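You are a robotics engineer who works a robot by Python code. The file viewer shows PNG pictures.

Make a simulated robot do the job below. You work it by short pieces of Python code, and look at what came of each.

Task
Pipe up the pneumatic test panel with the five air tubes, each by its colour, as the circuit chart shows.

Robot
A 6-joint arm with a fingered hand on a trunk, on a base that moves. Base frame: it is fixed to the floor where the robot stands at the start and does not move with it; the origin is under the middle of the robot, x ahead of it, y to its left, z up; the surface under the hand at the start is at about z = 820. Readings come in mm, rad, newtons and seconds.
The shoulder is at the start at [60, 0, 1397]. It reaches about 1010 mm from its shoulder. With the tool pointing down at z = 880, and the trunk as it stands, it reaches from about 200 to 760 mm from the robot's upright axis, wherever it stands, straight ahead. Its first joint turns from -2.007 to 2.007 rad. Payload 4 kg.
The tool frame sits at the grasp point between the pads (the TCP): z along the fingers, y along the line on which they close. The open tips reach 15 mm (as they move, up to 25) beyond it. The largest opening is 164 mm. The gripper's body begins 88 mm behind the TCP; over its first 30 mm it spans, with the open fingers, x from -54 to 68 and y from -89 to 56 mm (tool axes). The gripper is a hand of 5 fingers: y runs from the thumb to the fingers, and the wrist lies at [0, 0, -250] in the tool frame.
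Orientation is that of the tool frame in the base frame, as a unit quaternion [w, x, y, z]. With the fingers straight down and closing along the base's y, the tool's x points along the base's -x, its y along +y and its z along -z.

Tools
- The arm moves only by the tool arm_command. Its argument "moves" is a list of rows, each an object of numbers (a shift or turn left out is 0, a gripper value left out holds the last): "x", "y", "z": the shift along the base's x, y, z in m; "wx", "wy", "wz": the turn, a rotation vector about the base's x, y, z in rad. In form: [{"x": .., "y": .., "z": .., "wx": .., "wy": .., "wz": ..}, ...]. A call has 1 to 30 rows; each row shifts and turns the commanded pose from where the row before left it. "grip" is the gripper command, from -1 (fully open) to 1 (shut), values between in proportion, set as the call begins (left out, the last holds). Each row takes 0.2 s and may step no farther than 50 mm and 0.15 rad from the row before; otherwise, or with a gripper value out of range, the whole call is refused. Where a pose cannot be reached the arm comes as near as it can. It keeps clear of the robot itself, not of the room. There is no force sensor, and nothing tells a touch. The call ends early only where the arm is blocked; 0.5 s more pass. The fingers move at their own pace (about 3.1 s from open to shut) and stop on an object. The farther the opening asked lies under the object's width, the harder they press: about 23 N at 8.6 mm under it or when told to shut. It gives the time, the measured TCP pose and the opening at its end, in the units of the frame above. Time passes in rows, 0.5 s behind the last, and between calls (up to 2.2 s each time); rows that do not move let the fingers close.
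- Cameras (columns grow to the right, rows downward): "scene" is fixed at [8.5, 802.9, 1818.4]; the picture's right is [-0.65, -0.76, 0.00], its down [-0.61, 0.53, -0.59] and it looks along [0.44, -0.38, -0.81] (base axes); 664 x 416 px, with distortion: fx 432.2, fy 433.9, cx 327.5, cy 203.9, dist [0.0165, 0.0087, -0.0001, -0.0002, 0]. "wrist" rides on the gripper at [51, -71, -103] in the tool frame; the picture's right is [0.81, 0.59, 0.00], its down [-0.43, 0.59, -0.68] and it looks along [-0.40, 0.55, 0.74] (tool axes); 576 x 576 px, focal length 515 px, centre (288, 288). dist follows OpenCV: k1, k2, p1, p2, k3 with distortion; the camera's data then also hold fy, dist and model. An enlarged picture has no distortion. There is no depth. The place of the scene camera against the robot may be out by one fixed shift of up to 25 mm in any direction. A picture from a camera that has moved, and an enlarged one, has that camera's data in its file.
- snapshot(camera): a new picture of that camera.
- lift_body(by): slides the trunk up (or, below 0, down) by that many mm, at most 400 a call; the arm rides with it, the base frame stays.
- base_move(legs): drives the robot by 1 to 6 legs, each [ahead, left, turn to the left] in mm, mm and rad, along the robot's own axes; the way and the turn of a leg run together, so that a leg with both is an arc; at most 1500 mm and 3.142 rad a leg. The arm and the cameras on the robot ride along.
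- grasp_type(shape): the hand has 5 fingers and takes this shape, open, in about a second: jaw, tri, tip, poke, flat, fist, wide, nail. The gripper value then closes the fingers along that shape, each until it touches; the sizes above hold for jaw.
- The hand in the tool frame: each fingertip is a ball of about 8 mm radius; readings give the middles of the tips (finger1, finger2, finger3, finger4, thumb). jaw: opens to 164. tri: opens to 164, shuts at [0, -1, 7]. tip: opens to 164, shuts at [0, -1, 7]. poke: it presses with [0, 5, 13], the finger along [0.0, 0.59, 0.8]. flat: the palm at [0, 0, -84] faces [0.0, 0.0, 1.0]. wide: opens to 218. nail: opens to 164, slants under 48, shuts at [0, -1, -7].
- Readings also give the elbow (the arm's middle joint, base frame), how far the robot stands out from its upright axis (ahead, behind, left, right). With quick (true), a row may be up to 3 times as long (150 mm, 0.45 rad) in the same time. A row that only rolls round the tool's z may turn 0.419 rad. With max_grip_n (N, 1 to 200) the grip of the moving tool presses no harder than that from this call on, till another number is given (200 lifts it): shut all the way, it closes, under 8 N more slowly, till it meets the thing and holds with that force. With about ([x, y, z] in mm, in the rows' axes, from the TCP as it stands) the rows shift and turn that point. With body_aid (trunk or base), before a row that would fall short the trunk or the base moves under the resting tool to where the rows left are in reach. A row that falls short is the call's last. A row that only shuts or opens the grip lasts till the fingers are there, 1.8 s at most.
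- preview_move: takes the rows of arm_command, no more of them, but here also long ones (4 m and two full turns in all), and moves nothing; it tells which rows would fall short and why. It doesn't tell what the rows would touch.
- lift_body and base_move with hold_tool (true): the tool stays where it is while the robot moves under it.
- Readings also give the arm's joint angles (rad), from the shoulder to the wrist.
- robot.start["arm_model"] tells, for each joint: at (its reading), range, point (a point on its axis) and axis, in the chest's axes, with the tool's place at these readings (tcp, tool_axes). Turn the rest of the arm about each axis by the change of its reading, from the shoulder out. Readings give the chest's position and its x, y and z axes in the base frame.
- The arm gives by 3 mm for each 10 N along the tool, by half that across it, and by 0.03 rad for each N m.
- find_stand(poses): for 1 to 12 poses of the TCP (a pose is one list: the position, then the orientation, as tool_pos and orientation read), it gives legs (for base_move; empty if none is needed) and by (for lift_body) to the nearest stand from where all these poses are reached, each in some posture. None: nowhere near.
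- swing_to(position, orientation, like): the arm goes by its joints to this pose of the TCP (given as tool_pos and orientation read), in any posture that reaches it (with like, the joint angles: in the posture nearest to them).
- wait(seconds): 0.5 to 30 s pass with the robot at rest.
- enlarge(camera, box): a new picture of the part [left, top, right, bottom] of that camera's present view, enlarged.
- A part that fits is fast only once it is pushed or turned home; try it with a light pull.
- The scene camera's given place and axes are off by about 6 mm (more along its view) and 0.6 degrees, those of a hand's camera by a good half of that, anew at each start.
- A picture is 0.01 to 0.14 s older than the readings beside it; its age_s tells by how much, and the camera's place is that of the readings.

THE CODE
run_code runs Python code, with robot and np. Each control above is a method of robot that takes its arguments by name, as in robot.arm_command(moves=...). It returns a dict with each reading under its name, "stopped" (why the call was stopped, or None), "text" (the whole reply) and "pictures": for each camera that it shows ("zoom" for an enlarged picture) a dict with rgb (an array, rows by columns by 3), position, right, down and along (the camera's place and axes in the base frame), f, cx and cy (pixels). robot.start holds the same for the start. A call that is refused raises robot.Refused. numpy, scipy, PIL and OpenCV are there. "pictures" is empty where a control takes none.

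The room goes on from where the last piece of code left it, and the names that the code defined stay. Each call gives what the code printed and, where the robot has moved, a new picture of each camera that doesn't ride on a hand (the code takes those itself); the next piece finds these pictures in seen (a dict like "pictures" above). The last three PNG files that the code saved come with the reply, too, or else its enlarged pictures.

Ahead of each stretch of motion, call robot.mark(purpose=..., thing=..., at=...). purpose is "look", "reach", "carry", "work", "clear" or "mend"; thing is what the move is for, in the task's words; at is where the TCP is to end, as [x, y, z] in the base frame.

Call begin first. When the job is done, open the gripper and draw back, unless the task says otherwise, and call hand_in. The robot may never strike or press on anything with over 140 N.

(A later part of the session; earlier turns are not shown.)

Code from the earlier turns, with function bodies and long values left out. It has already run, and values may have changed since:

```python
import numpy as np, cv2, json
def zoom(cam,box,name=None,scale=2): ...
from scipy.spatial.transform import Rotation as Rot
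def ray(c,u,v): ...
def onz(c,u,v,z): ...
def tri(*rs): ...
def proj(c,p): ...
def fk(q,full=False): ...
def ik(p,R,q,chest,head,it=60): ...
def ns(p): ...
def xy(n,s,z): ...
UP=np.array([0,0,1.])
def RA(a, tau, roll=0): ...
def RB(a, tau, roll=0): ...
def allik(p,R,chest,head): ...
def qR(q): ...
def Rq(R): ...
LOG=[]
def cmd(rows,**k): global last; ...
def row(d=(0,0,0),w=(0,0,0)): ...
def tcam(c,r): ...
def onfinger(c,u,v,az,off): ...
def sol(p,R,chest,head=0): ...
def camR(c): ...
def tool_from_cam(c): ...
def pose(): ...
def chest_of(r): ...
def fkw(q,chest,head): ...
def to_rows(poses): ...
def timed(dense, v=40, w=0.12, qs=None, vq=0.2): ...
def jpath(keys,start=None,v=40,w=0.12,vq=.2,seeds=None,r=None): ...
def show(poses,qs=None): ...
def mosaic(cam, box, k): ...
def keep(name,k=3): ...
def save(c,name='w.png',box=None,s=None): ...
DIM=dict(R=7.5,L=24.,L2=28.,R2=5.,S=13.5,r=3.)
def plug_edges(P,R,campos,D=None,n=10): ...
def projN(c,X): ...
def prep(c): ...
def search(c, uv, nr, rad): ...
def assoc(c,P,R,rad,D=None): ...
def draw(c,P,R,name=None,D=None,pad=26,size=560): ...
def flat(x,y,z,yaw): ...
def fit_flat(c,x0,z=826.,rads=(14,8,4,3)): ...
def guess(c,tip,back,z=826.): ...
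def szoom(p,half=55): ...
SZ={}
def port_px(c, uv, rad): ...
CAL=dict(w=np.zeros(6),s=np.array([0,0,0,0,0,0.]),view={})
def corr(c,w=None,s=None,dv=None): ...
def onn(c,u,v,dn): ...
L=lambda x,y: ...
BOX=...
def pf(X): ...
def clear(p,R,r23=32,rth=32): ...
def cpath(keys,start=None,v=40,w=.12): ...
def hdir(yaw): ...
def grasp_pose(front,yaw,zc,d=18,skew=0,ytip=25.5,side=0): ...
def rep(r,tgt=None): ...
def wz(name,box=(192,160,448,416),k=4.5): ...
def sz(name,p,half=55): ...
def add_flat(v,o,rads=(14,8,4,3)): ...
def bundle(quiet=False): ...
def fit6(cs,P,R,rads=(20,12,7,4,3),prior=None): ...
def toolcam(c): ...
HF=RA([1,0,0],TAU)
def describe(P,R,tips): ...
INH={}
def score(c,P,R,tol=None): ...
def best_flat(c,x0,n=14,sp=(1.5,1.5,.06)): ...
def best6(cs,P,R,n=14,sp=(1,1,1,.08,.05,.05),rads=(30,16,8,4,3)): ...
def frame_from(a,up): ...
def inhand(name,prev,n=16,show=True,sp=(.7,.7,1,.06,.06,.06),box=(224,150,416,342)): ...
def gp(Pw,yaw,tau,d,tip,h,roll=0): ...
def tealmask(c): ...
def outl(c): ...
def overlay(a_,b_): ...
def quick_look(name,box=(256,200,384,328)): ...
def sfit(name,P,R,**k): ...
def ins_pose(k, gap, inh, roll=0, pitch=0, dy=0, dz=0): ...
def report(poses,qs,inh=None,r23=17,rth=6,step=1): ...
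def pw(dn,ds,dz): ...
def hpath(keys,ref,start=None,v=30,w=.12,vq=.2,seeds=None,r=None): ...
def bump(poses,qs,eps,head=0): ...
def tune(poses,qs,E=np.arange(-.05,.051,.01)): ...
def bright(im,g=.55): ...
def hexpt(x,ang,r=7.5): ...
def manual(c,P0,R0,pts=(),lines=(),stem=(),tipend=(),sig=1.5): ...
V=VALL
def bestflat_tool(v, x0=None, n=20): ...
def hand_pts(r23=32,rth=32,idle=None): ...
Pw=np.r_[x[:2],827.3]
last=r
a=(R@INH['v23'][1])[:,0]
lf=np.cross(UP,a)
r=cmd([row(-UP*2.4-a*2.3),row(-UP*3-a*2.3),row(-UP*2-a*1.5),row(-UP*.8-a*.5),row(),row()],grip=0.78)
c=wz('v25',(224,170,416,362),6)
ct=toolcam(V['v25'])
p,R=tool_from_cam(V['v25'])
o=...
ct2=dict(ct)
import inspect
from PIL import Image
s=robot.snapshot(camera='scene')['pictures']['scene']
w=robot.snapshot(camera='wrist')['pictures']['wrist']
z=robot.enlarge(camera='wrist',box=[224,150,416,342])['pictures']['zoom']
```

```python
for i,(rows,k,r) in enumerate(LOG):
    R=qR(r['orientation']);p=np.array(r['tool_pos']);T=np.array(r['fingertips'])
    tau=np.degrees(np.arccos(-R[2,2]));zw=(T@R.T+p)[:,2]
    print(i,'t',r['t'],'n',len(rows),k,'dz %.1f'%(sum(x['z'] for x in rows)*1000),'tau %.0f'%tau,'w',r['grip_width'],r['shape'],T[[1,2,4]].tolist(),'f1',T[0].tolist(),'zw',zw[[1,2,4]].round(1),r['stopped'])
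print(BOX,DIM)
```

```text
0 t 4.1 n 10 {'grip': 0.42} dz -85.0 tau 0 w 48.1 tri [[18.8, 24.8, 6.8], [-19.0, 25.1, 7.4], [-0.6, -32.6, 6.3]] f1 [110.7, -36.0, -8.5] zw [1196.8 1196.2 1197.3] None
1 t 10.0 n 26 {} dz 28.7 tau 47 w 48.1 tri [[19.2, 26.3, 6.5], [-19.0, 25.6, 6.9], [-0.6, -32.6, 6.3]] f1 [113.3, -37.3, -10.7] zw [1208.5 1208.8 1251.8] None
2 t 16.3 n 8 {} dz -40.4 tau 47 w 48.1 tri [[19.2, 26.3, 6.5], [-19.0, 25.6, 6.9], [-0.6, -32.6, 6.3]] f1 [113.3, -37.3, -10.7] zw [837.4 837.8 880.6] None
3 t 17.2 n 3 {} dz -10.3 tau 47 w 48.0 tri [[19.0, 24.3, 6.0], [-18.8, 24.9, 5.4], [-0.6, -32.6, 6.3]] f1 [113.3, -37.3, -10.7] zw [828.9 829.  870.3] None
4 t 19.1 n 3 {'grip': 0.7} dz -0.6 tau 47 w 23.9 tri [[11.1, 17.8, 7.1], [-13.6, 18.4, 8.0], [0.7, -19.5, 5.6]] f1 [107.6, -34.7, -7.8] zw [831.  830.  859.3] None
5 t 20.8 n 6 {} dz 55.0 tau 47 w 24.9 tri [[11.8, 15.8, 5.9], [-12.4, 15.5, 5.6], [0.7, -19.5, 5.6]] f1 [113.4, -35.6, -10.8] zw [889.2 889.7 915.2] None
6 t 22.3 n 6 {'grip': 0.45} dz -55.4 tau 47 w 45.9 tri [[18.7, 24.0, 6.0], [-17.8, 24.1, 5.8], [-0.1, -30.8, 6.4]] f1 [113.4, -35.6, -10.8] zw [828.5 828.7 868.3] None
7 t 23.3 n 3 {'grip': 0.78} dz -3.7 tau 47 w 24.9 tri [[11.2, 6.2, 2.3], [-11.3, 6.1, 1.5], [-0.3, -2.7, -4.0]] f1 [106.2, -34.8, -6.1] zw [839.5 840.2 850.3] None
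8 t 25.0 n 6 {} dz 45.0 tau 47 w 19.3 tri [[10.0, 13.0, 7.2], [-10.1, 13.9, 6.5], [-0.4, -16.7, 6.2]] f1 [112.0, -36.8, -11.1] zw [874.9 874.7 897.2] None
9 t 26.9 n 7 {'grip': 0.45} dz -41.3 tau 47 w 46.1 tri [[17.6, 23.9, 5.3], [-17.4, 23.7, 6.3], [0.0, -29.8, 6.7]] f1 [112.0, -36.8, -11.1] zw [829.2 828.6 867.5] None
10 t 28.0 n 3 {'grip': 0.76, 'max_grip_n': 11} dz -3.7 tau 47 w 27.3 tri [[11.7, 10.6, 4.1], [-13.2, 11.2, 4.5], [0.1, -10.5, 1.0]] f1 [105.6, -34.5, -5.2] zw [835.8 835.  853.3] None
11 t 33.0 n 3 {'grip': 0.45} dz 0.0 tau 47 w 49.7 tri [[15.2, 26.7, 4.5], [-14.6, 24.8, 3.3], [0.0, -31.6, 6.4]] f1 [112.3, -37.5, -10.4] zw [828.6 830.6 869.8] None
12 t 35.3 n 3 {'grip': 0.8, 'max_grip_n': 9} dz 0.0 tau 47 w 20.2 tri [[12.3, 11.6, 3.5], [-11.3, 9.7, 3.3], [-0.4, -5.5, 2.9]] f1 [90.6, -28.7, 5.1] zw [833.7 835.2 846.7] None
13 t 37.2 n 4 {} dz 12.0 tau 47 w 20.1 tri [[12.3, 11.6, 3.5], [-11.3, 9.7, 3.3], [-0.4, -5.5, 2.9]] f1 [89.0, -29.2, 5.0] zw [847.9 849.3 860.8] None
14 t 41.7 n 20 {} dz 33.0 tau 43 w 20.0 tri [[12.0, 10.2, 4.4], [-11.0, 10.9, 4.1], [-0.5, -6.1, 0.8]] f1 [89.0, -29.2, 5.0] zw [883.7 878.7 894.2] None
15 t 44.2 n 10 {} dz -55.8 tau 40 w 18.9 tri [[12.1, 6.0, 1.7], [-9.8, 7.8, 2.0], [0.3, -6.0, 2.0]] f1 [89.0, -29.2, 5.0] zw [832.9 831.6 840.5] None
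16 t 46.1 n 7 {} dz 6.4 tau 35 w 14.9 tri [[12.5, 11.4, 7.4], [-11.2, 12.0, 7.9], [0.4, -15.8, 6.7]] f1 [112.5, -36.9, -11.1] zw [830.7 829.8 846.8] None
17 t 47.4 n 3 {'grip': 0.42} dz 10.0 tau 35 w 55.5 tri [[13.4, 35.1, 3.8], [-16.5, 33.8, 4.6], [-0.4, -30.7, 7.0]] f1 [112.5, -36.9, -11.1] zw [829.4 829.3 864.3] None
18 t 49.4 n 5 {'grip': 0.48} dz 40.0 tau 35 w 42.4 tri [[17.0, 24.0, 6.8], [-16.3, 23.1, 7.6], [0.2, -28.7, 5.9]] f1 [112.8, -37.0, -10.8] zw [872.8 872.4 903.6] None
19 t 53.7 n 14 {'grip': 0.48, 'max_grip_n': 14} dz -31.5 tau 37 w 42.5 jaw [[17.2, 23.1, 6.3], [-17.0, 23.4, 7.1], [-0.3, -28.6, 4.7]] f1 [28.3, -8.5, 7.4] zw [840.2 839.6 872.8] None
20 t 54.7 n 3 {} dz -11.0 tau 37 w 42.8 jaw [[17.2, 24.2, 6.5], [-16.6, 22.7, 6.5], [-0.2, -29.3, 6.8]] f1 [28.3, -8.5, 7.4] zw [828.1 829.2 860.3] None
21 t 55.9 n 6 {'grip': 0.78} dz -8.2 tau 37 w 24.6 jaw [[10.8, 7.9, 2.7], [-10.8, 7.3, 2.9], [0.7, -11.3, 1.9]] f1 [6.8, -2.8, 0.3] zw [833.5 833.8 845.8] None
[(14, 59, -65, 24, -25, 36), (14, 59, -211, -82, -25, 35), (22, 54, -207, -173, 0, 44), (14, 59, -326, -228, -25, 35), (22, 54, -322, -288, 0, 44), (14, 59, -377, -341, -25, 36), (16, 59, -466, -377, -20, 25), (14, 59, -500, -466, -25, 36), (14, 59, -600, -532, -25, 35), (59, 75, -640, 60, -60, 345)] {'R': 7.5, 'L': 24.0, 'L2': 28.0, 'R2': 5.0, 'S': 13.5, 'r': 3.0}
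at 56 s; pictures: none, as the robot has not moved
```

```python
p,R=pose()
robot.mark(purpose='carry',thing='blue tube, first end',at=(p+[0,0,24]).tolist())
r=cmd([row((0,0,d)) for d in (4,6,7,7)]);rep(r);print(r['fingertips'])
c=wz('v26',(224,150,416,342),6);save(c,'a.png',None,1) if False else None
z=robot.enlarge(camera='wrist',box=[224,150,416,342])['pictures']['zoom'];Image.fromarray(z['rgb']).resize((900,900),Image.LANCZOS).save('a.png')
z=sz('s26',np.array(r['tool_pos']),45);Image.fromarray(z['rgb']).resize((1000,625),Image.LANCZOS).save('b.png')
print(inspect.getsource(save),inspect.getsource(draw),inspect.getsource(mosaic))
```

```text
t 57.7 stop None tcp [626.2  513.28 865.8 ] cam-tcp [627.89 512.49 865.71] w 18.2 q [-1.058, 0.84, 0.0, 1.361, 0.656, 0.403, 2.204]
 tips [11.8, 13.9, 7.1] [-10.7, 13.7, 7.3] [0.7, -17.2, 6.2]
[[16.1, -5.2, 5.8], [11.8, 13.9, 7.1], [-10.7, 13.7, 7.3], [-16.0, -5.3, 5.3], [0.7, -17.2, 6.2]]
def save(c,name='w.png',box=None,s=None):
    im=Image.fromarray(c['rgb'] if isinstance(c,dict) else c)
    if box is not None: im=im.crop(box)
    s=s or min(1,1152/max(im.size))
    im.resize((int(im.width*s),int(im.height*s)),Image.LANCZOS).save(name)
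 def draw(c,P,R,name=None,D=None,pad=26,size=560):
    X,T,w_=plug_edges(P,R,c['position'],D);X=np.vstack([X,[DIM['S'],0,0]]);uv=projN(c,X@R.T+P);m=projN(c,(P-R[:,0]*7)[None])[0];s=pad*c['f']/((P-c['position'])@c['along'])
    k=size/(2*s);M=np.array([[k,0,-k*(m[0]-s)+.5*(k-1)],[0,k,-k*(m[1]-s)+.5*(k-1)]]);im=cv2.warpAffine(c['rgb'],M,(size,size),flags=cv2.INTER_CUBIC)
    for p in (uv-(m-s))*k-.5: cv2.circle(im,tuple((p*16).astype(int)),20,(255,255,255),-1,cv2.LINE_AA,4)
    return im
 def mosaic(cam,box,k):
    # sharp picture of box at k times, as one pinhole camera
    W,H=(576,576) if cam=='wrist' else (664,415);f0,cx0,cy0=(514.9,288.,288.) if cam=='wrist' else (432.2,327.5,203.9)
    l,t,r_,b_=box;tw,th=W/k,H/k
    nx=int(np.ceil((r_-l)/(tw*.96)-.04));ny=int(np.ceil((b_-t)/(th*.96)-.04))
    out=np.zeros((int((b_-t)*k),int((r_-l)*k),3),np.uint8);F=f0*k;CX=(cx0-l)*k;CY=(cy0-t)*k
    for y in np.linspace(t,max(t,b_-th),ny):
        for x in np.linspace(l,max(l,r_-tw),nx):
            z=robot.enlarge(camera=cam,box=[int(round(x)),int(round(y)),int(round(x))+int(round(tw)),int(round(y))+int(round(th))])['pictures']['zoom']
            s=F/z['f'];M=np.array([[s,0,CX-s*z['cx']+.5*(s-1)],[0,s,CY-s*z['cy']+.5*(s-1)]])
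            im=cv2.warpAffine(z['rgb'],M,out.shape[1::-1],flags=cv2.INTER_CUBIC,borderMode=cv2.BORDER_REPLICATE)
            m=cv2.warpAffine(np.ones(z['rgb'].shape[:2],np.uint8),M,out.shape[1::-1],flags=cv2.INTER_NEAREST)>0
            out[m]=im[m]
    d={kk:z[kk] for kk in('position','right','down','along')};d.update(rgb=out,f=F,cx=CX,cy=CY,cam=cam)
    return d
at 59 s; pictures: scene, a.png, b.png
```

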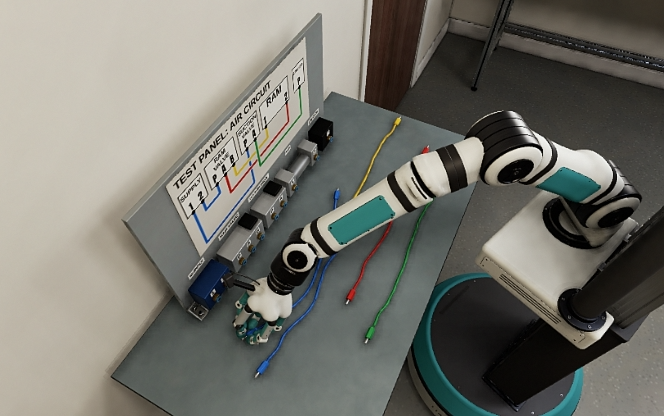

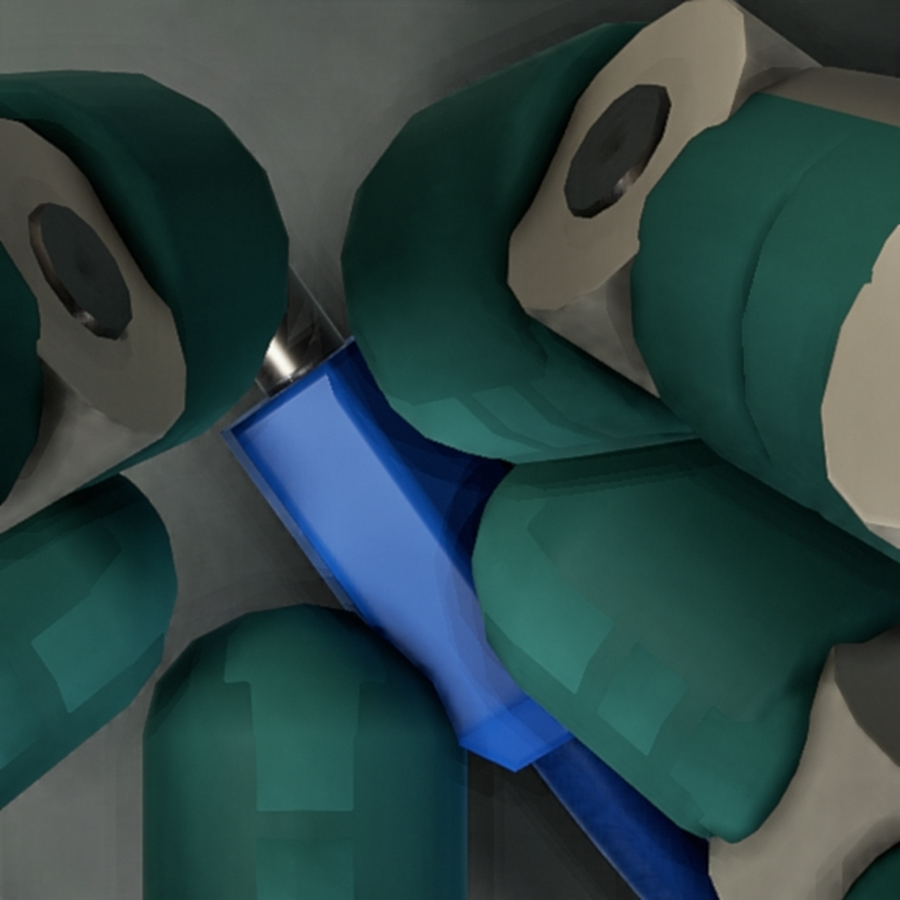

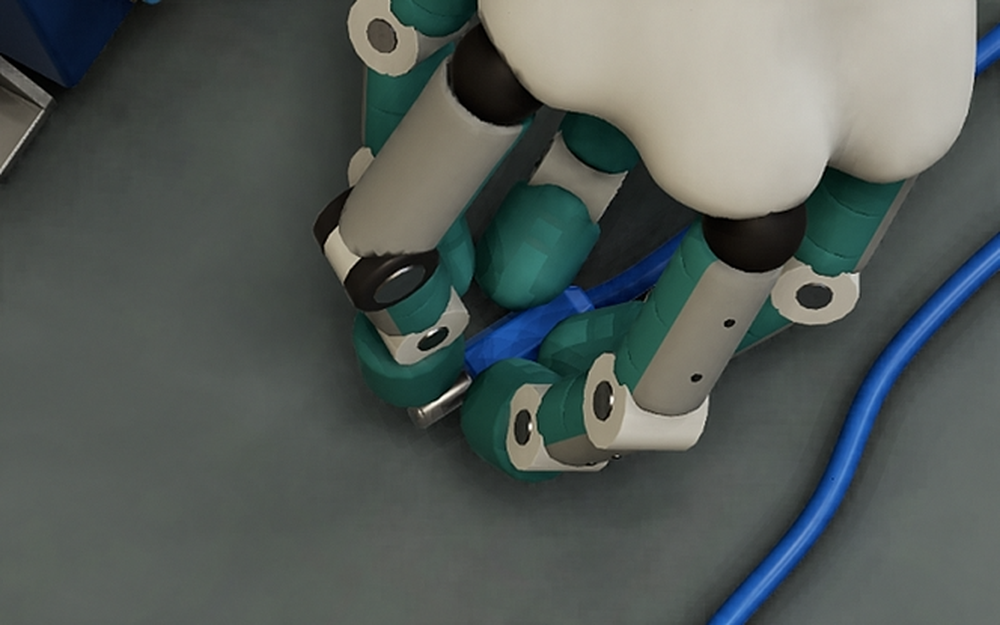

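```python
cw=corr(V['v26']);cs=corr(SZ['s26']);print(cw['rgb'].shape,cs['rgb'].shape)
kw=cw['rgb'].shape[1]/900;ks=cs['rgb'].shape[1]/1000
A,e1=tri(ray(cw,300*kw,385*kw),ray(cs,472*ks,377*ks));B,e2=tri(ray(cw,530*kw,745*kw),ray(cs,583*ks,303*ks))
print(ns(A),e1,ns(B),e2,np.linalg.norm(A-B))
R0=frame_from(A-B,UP);o=best6([cw,cs],A,R0,n=14,sp=(1,1,1.5,.15,.08,.05));print(o[0],o[3:],ns(o[1]),Rot.from_matrix(o[2]).as_euler('ZYX',degrees=True))
o1=best6([cw],A,R0,n=14,sp=(1,1,1.5,.15,.08,.05));print(o1[0],o1[3:],ns(o1[1]),Rot.from_matrix(o1[2]).as_euler('ZYX',degrees=True))
p,R=pose()
for oo in(o,o1): describe(R.T@(oo[1]-p),R.T@oo[2],last['fingertips'])
save(np.hstack([draw(cw,o[1],o[2]),draw(cs,o[1],o[2])]),'a.png');save(np.hstack([draw(cw,o1[1],o1[2]),draw(cs,o1[1],o1[2])]),'b.png')
```

```text
(1152, 1152, 3) (415, 664, 3)
[631.5  523.78 849.65] [0.6048069415061501, 0.604806941506266] [620.27 500.02 846.94] [0.3841065856560071, 0.3841065856557902] 26.420449952790545
47.73717591175374 (np.float64(0.33292113377665544), 129, array([0.03, 0.05, 0.09, 0.  , 0.  , 0.  ])) [632.21 524.93 847.74] [87.91 -9.85 -5.8 ]
34.25445915326715 (np.float64(0.21268212157594302), 64, array([0.09, 0.24, 0.43, 0.  , 0.01, 0.01])) [633.49 523.16 852.53] [89.5  -6.54 -7.47]
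front(level frame) [ 15.98   1.87 -15.28] tip [ 28.66   2.89 -10.74] yaw,pitch(down+),roll [  4.58 -19.64  -6.98]
   finger 1 in plug frame [-19.97 -12.82   5.9 ]
   finger 2 in plug frame [-18.01   9.5    7.94]
   finger 4 in plug frame [ 8.01 -5.27 21.75]
front(level frame) [ 14.23  -0.06 -10.71] tip [27.11  1.33 -6.92] yaw,pitch(down+),roll [  6.16 -16.29  -8.92]
   finger 1 in plug frame [-20.08  -9.78  -0.12]
   finger 2 in plug frame [-17.49  12.4    2.6 ]
   finger 4 in plug frame [ 7.22 -3.59 17.4 ]
at 59 s; pictures: a.png, b.png
```

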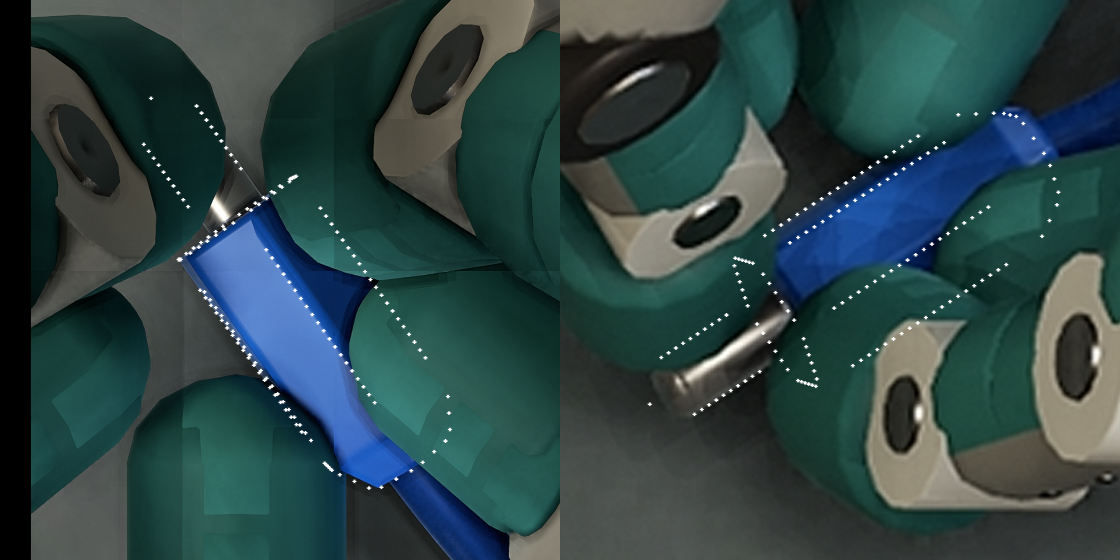

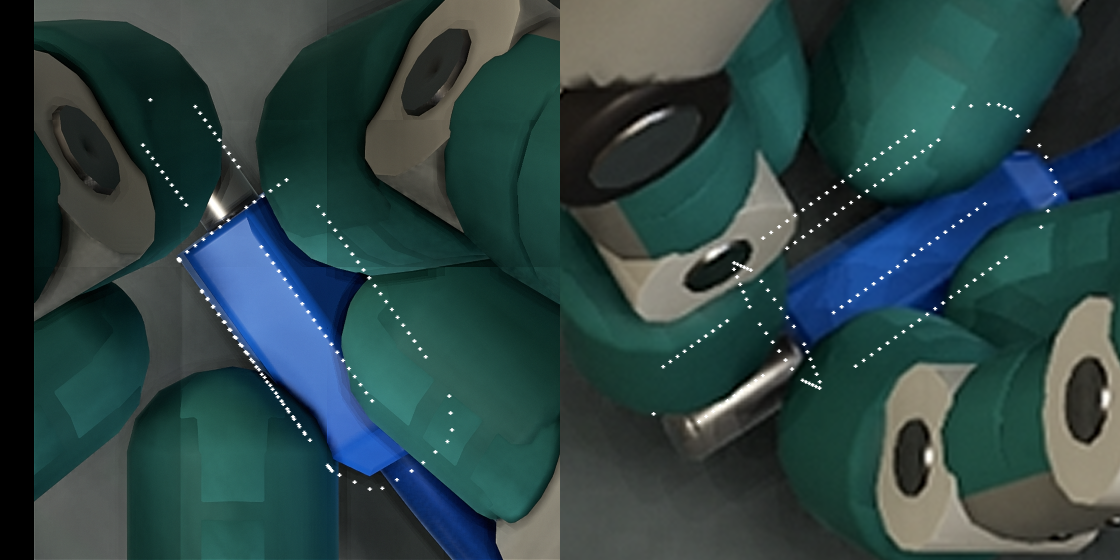

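```python
for k,c in V.items():
    p_,R_=tool_from_cam(c);print(k,c['rgb'].shape,ns(p_).round(0),np.round(c['tips'][[1,4]],0).tolist() if 'tips' in c else None)
print([{k:round(v*1000,1) for k,v in x.items() if k in 'xyz'} for x in LOG[21][0]])
for k,v in INH.items(): print(k);describe(v[0],v[1],V[k]['tips']) if k in V else None
```

```text
v1 (1728, 1728, 3) [ 530.  349. 1203.] [[19.0, 25.0, 7.0], [-1.0, -33.0, 6.0]]
v2 (1728, 1728, 3) [ 604.  464. 1234.] [[19.0, 26.0, 6.0], [-1.0, -33.0, 6.0]]
v3 (1728, 1728, 3) [603. 464. 903.] [[19.0, 26.0, 6.0], [-1.0, -33.0, 6.0]]
v0 (576, 576, 3) [ 503.  286. 1285.] None
v4 (1107, 1107, 3) [628. 501. 862.] [[19.0, 26.0, 6.0], [-1.0, -33.0, 6.0]]
v5 (1152, 1152, 3) [628. 501. 852.] [[19.0, 24.0, 6.0], [-1.0, -33.0, 6.0]]
v6 (1152, 1152, 3) [628. 503. 851.] [[11.0, 18.0, 7.0], [1.0, -20.0, 6.0]]
v7 (1152, 1152, 3) [628. 503. 904.] [[12.0, 16.0, 6.0], [1.0, -20.0, 6.0]]
v8 (1152, 1152, 3) [628. 504. 852.] [[19.0, 24.0, 6.0], [-0.0, -31.0, 6.0]]
v9 (1380, 1152, 3) [628. 505. 847.] [[11.0, 6.0, 2.0], [-0.0, -3.0, -4.0]]
v10 (1152, 1152, 3) [620. 505. 891.] [[10.0, 13.0, 7.0], [-0.0, -17.0, 6.0]]
v11 (1152, 1152, 3) [628. 509. 852.] [[18.0, 24.0, 5.0], [0.0, -30.0, 7.0]]
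v12 (1152, 1152, 3) [625. 511. 847.] [[12.0, 11.0, 4.0], [0.0, -10.0, 1.0]]
v13 (1152, 1152, 3) [625. 511. 847.] [[11.0, 9.0, 4.0], [0.0, -9.0, 2.0]]
v14 (1152, 1152, 3) [627. 511. 847.] [[11.0, 15.0, 7.0], [0.0, -18.0, 7.0]]
v15 (1152, 1152, 3) [624. 515. 852.] [[15.0, 27.0, 4.0], [0.0, -32.0, 6.0]]
v16 (576, 576, 3) [625. 513. 847.] [[12.0, 12.0, 4.0], [-0.0, -6.0, 3.0]]
v17 (1152, 1152, 3) [625. 513. 847.] [[12.0, 12.0, 4.0], [-0.0, -6.0, 3.0]]
v18 (576, 576, 3) [626. 514. 860.] [[12.0, 12.0, 4.0], [-0.0, -6.0, 3.0]]
v19 (1344, 1152, 3) [680. 490. 893.] [[12.0, 10.0, 4.0], [-0.0, -6.0, 1.0]]
v19b (1152, 1152, 3) [680. 490. 893.] [[12.0, 10.0, 4.0], [-0.0, -6.0, 1.0]]
v20 (1152, 1152, 3) [660. 494. 838.] [[12.0, 6.0, 2.0], [0.0, -6.0, 2.0]]
v21 (1152, 1152, 3) [637. 497. 853.] [[13.0, 35.0, 4.0], [-0.0, -31.0, 7.0]]
v22 (600, 864, 3) [634. 494. 893.] [[17.0, 24.0, 7.0], [0.0, -29.0, 6.0]]
v23 (1152, 1152, 3) [633. 515. 860.] [[17.0, 23.0, 6.0], [-0.0, -29.0, 5.0]]
v24 (1152, 1152, 3) [630. 518. 850.] [[17.0, 24.0, 6.0], [-0.0, -29.0, 7.0]]
v25 (1152, 1152, 3) [626. 513. 842.] [[11.0, 8.0, 3.0], [1.0, -11.0, 2.0]]
v26 (1152, 1152, 3) [628. 512. 866.] [[12.0, 14.0, 7.0], [1.0, -17.0, 6.0]]
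[{'x': -0.3, 'y': -2.3, 'z': -2.4}, {'x': -0.3, 'y': -2.3, 'z': -3.0}, {'x': -0.2, 'y': -1.5, 'z': -2.0}, {'x': -0.1, 'y': -0.5, 'z': -0.8}, {'x': 0.0, 'y': 0.0, 'z': 0.0}, {'x': 0.0, 'y': 0.0, 'z': 0.0}]
v5
front(level frame) [  6.46  -1.19 -25.05] tip [ 19.88  -2.62 -25.03] yaw,pitch(down+),roll [-6.05 -0.07 -0.28]
   finger 1 in plug frame [-16.66 -19.69   3.11]
   finger 2 in plug frame [-21.49  17.81   3.26]
   finger 4 in plug frame [20.13  3.72 44.59]
v6
front(level frame) [  8.5   -0.46 -22.8 ] tip [ 21.96  -1.48 -22.64] yaw,pitch(down+),roll [-4.33 -0.66 -0.42]
   finger 1 in plug frame [-14.54 -11.82   5.02]
   finger 2 in plug frame [-16.17  12.84   4.17]
   finger 4 in plug frame [ 9.27  0.18 33.14]
v7
front(level frame) [  9.17   0.41 -23.18] tip [ 22.6   -1.03 -23.13] yaw,pitch(down+),roll [-6.1  -0.2  -0.35]
   finger 1 in plug frame [-14.22 -13.85   7.57]
   finger 2 in plug frame [-16.81  10.21   8.15]
   finger 4 in plug frame [ 8.41 -0.43 33.59]
v8
front(level frame) [  7.4   -2.25 -23.63] tip [ 20.83  -3.61 -23.57] yaw,pitch(down+),roll [-5.79 -0.28 -0.31]
   finger 1 in plug frame [-17.61 -18.34   1.97]
   finger 2 in plug frame [-21.5   17.96   2.25]
   finger 4 in plug frame [18.16  3.95 41.73]
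v9
front(level frame) [13.7  -0.47 -7.58] tip [26.93 -1.25 -5.03] yaw,pitch(down+),roll [ -3.34 -10.89   2.51]
   finger 1 in plug frame [-15.03 -11.45   4.9 ]
   finger 2 in plug frame [-16.71  11.     4.87]
   finger 4 in plug frame [-12.22   0.56  14.85]
v10
front(level frame) [14.04 -1.82 -4.64] tip [27.37 -2.56 -2.62] yaw,pitch(down+),roll [-3.18 -8.6  -1.91]
   finger 1 in plug frame [-18.43  -8.91  -7.41]
   finger 2 in plug frame [-20.67  11.08  -6.58]
   finger 4 in plug frame [ 3.62  1.91 12.29]
g
v11
front(level frame) [ 10.72   1.47 -23.7 ] tip [ 24.22   1.47 -23.72] yaw,pitch(down+),roll [ 0.02  0.1  -0.01]
   finger 1 in plug frame [-23.15 -19.06   2.56]
   finger 2 in plug frame [-22.27  15.94   2.03]
   finger 4 in plug frame [14.43 -1.48 40.95]
v12
front(level frame) [ 12.79   0.31 -13.07] tip [ 26.25   0.3  -12.06] yaw,pitch(down+),roll [-0.06 -4.32 -4.59]
   finger 1 in plug frame [-16.77 -12.3    2.83]
   finger 2 in plug frame [-16.97  12.58   4.12]
   finger 4 in plug frame [-3.37 -2.05 20.29]
v13
front(level frame) [12.67 -1.63 -9.1 ] tip [25.99 -1.68 -6.9 ] yaw,pitch(down+),roll [-0.22 -9.4  -5.33]
   finger 1 in plug frame [-15.99  -9.34   1.78]
   finger 2 in plug frame [-16.39  12.94   3.12]
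   finger 4 in plug frame [-2.81  0.01 15.04]
v14
front(level frame) [ 12.6    0.4  -20.67] tip [ 26.1    0.51 -20.6 ] yaw,pitch(down+),roll [ 0.47 -0.28  0.  ]
   finger 1 in plug frame [-17.5  -10.86   5.16]
   finger 2 in plug frame [-17.18  10.84   5.3 ]
   finger 4 in plug frame [ 5.21 -0.74 29.18]
v15
front(level frame) [  8.01   0.02 -24.31] tip [ 21.51  -0.22 -24.28] yaw,pitch(down+),roll [-1.02 -0.13  0.37]
   finger 1 in plug frame [-22.65 -15.61   1.87]
   finger 2 in plug frame [-22.76  14.2    3.89]
   finger 4 in plug frame [18.32  0.58 43.01]
v17
front(level frame) [ 13.05  -1.27 -15.6 ] tip [ 26.51  -2.01 -14.77] yaw,pitch(down+),roll [-3.17 -3.51  3.59]
   finger 1 in plug frame [-17.44 -11.65   6.55]
   finger 2 in plug frame [-17.51  12.03   6.6 ]
   finger 4 in plug frame [-6.17  2.4  17.94]
v19
front(level frame) [ 12.95   2.91 -11.01] tip [24.73  5.24 -4.83] yaw,pitch(down+),roll [ 11.2  -27.24  -8.41]
   finger 1 in plug frame [-16.88 -12.63   7.55]
   finger 2 in plug frame [-13.66  10.12   8.88]
   finger 4 in plug frame [-0.74 -3.28 16.87]
v20
front(level frame) [ 15.79   4.61 -11.  ] tip [28.66  8.43 -9.62] yaw,pitch(down+),roll [16.5  -5.84 -2.29]
   finger 1 in plug frame [-21.95 -11.03   7.29]
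   finger 2 in plug frame [-16.87  10.32   6.09]
   finger 4 in plug frame [-9.72 -2.41 15.01]
v23
front(level frame) [  9.96   2.25 -30.96] tip [ 23.26   2.2  -28.65] yaw,pitch(down+),roll [-0.19 -9.88 -0.33]
   finger 1 in plug frame [-19.06 -19.6   13.12]
   finger 2 in plug frame [-18.93  14.61  12.52]
   finger 4 in plug frame [21.14 -2.17 45.72]
v24
front(level frame) [  7.31  -1.62 -20.96] tip [ 20.61  -1.66 -18.64] yaw,pitch(down+),roll [-0.18 -9.9  -0.33]
   finger 1 in plug frame [-18.93 -15.65   2.02]
   finger 2 in plug frame [-17.84  18.15   3.14]
   finger 4 in plug frame [23.86  1.68 34.17]
v25
front(level frame) [ 17.45   1.49 -11.17] tip [30.6   2.   -8.17] yaw,pitch(down+),roll [  2.24 -12.84  -9.17]
   finger 1 in plug frame [-20.   -12.62   6.27]
   finger 2 in plug frame [-18.57   8.67   9.69]
   finger 4 in plug frame [-4.19 -4.95 19.01]
at 59 s; pictures: none, as the robot has not moved
```

```python
save(V['v19'],'a.png');save(V['v19b'],'b.png',s=.8);save(V['v24'],'c.png',s=.8)
```

```text
at 59 s; pictures: a.png, b.png, c.png
```

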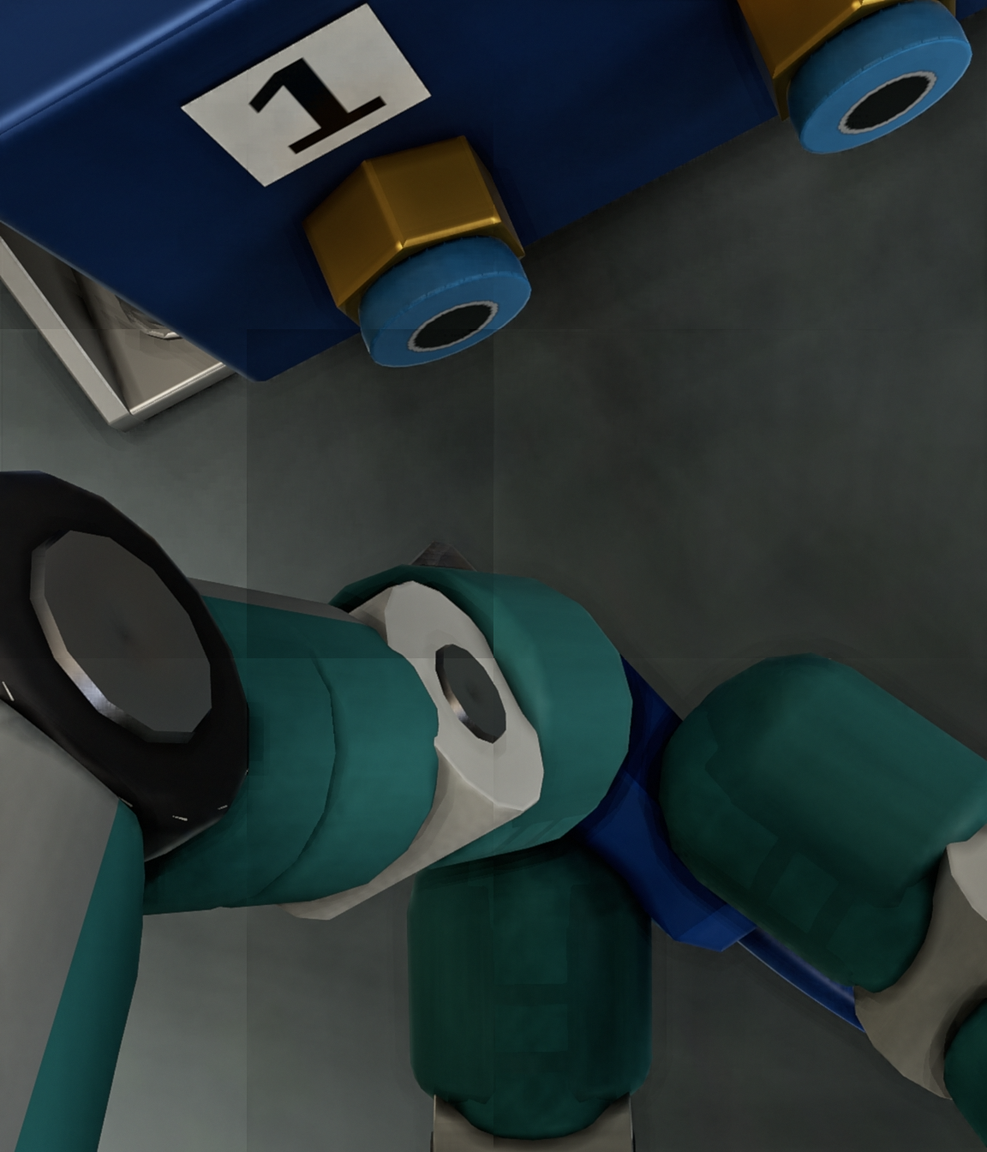

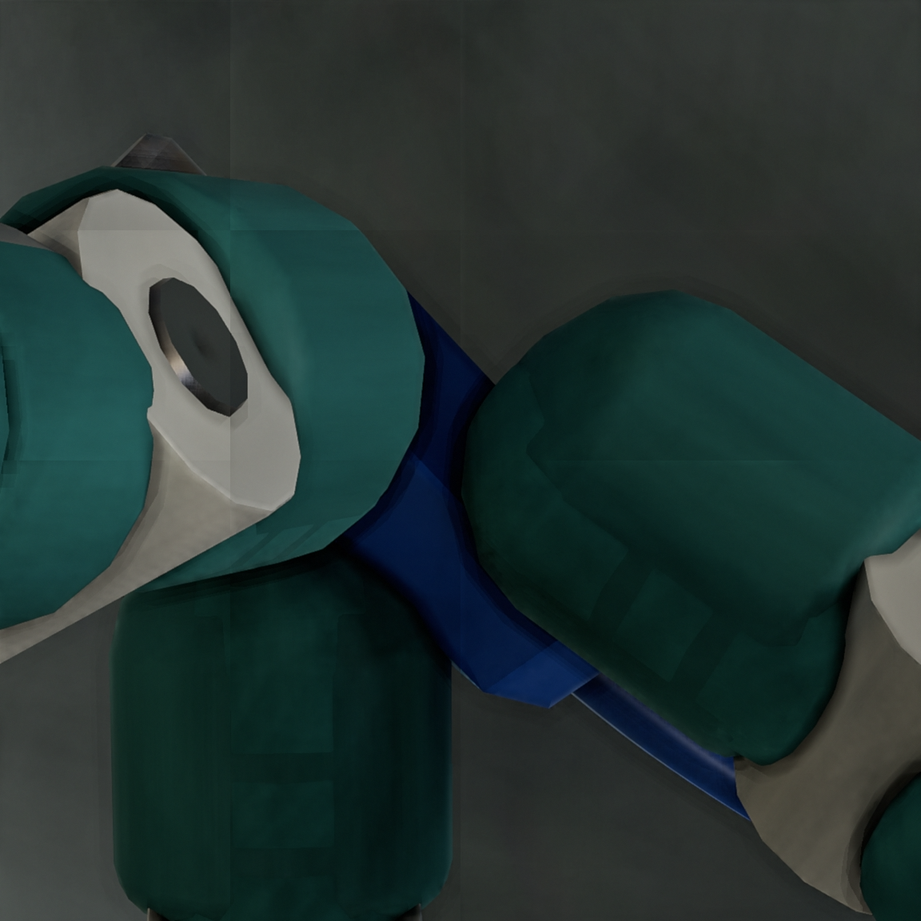

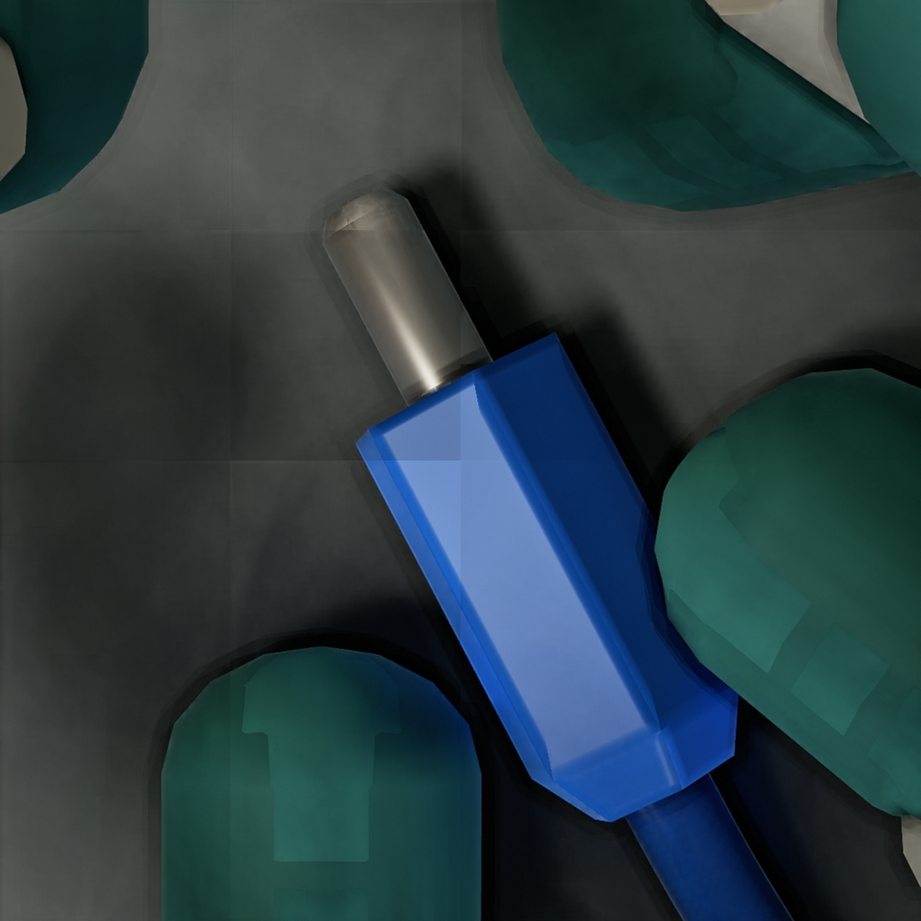

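```python
a=robot.enlarge(camera='wrist',box=[256,210,352,306])['pictures']['zoom']
last=robot.wait(seconds=3);print(last['t'],last['grip_width'],last['fingertips'],last['tool_pos'])
b=robot.enlarge(camera='wrist',box=[256,210,352,306])['pictures']['zoom']
print(ns(tool_from_cam(a)[0]),ns(tool_from_cam(b)[0]))
save(np.hstack([a['rgb'],b['rgb']]),'a.png')
save(np.clip(128+3*(b['rgb'].astype(int)-a['rgb']),0,255).astype(np.uint8),'b.png')
```

```text
61.5 18.5 [[16.1, -5.2, 5.8], [11.5, 14.1, 6.2], [-10.7, 13.7, 7.3], [-16.0, -5.3, 5.3], [0.7, -17.2, 6.2]] [389.2, 709.9, 865.4]
[627.73 512.42 865.51] [627.74 512.4  865.51]
at 62 s; pictures: scene, a.png, b.png
```

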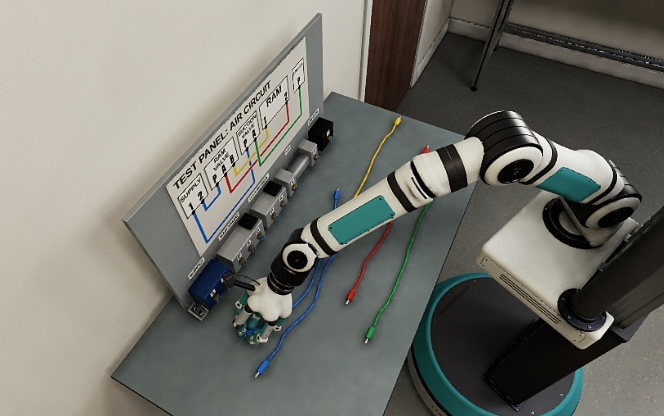

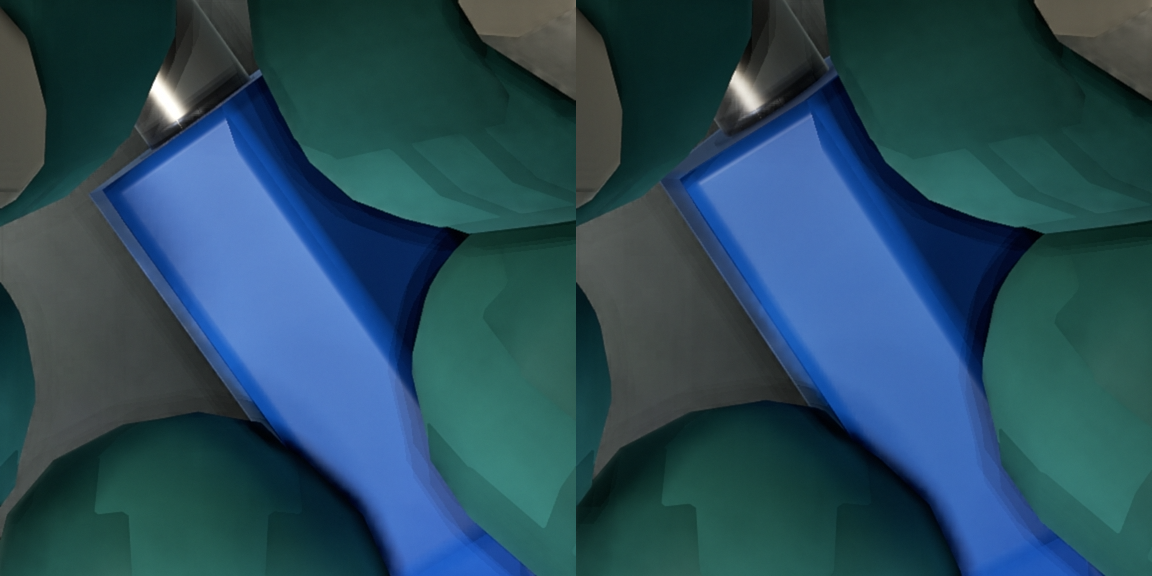

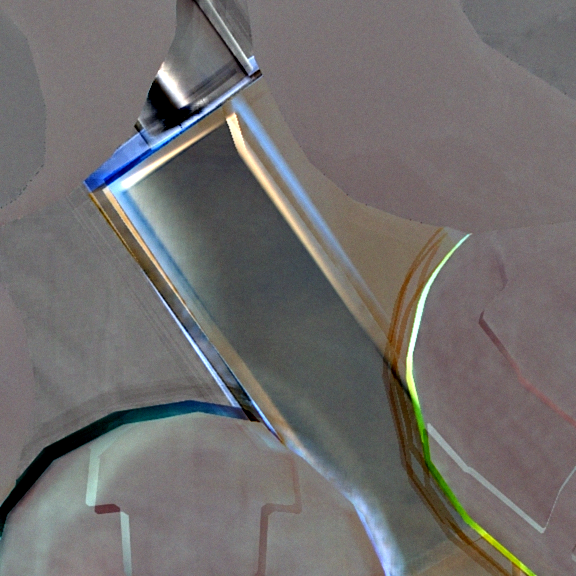

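```python
t=lambda k:cv2.resize(V[k]['rgb'][:1152,:1152],(576,576),interpolation=cv2.INTER_AREA)
save(np.vstack([np.hstack([t('v6'),t('v7')]),np.hstack([t('v9'),t('v10')])]),'a.png')
save(np.vstack([np.hstack([t('v12'),t('v13')]),np.hstack([t('v14'),t('v17')])]),'b.png')
```

```text
at 62 s; pictures: a.png, b.png
```

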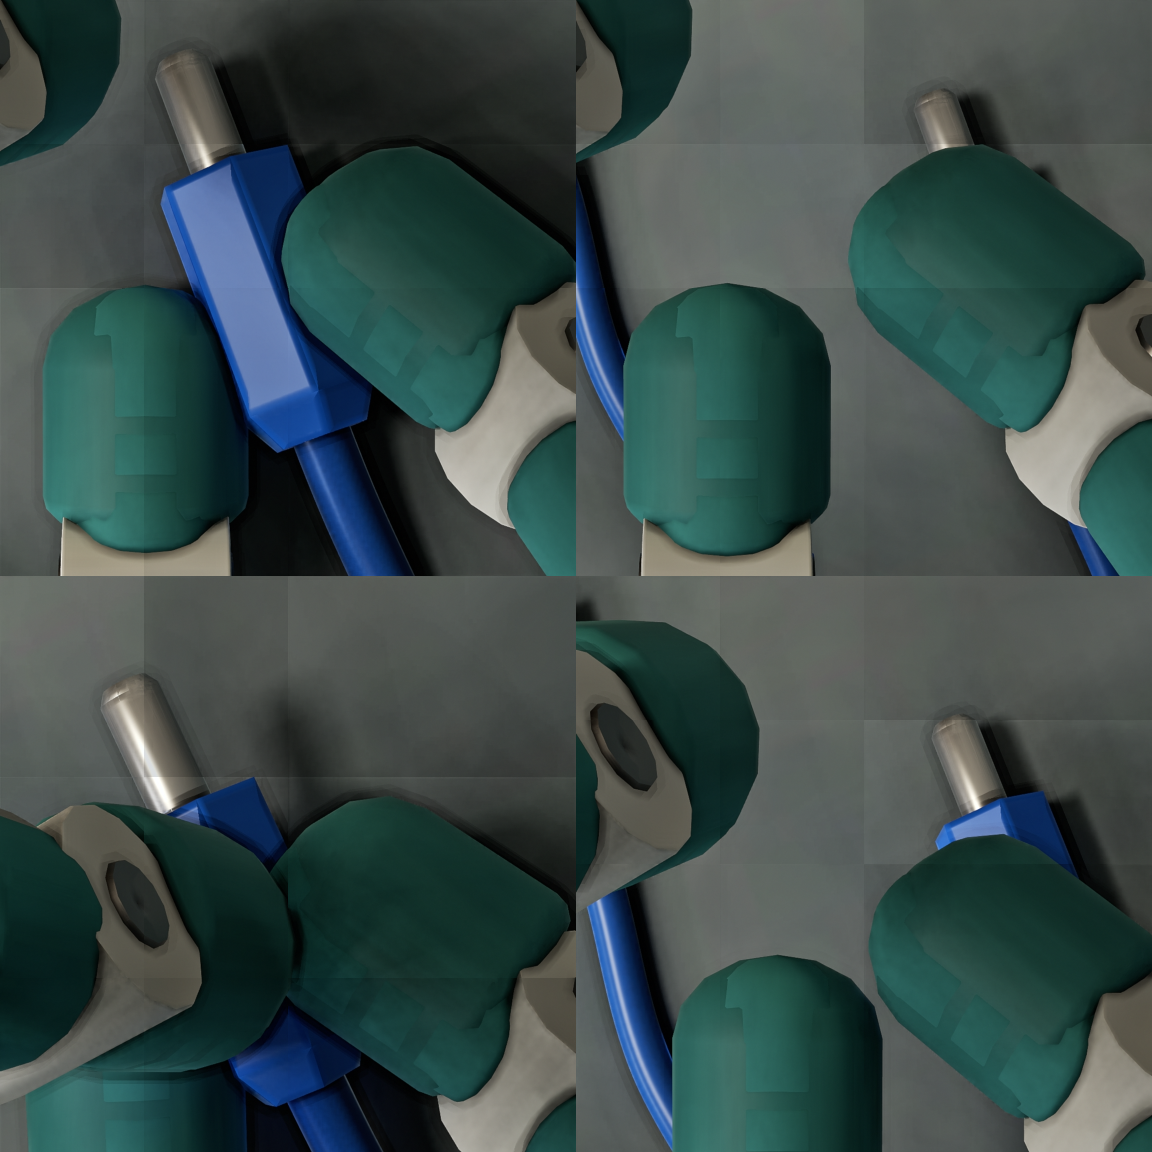

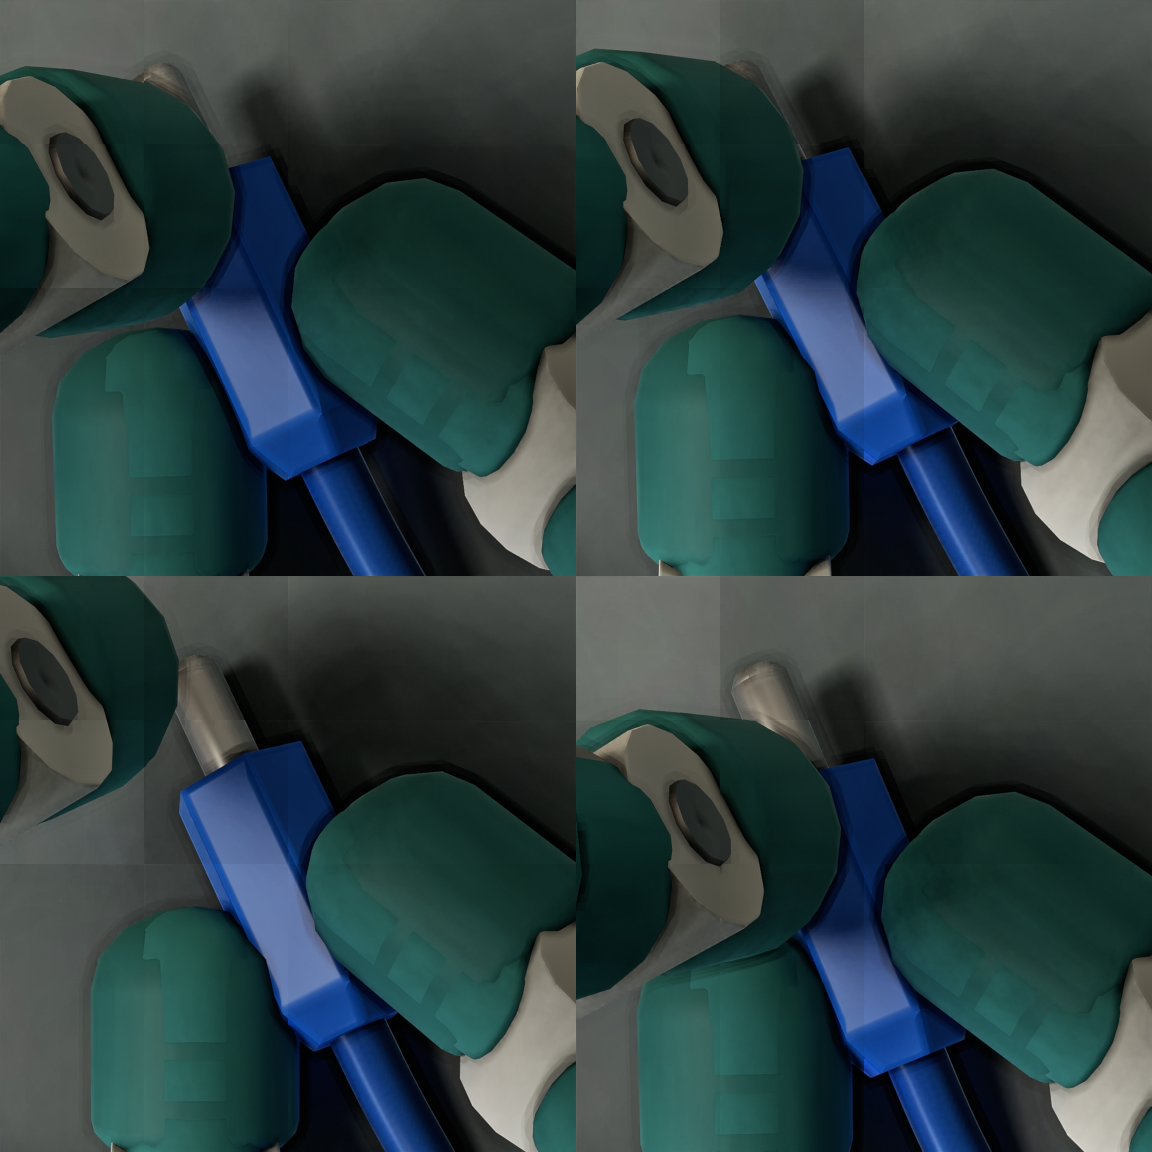

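```python
p,R=pose();a=R@np.array([0,-1,0.]);a[2]=0;a/=np.linalg.norm(a)
robot.mark(purpose='mend',thing='blue tube, first end',at=(p+[0,0,-16.5]+a*4).tolist())
r=cmd([row((0,0,d)) for d in (-7,-6,-3)]);rep(r)
r=cmd([row(a*2.5+[0,0,0]),row(a*1.5+[0,0,-.5])],grip=.52,max_grip_n=4);p,R=rep(r)
T=np.array(r['fingertips']);print('zw',(T@R.T+p)[:,2].round(1))
c=wz('v27',(224,150,416,342),6);o=bestflat_tool('v27',[8,0,-22,0]);print(o[:2]);INH['v27']=o[2:4];describe(o[2],o[3],T);save(draw(toolcam(c),o[2],o[3],size=900,pad=28),'a.png')
```

```text
t 62.5 stop None tcp [626.22 511.45 848.1 ] cam-tcp [626.46 511.06 847.87] w 18.0 q [-1.058, 0.864, 0.0, 1.367, 0.698, 0.382, 2.157]
 tips [11.5, 14.1, 6.2] [-10.7, 13.7, 7.3] [0.7, -17.2, 6.2]
t 63.5 stop None tcp [627.25 515.88 848.1 ] cam-tcp [628.16 514.15 848.01] w 42.4 q [-1.059, 0.873, 0.0, 1.349, 0.681, 0.387, 2.178]
 tips [11.9, 23.0, 3.0] [-11.9, 24.0, 3.0] [-0.2, -28.2, 7.8]
zw [847.6 831.6 831.2 848.9 858.8]
(52.27017759591253, np.float64(0.3405584492157887))
front(level frame) [  8.04   1.74 -20.75] tip [ 21.32   2.55 -18.46] yaw,pitch(down+),roll [ 3.47 -9.78 -0.97]
   finger 1 in plug frame [-21.68 -12.41   5.44]
   finger 2 in plug frame [-21.05  11.4    4.99]
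   finger 4 in plug frame [22.65 -3.11 32.64]
at 64 s; pictures: scene, a.png
```

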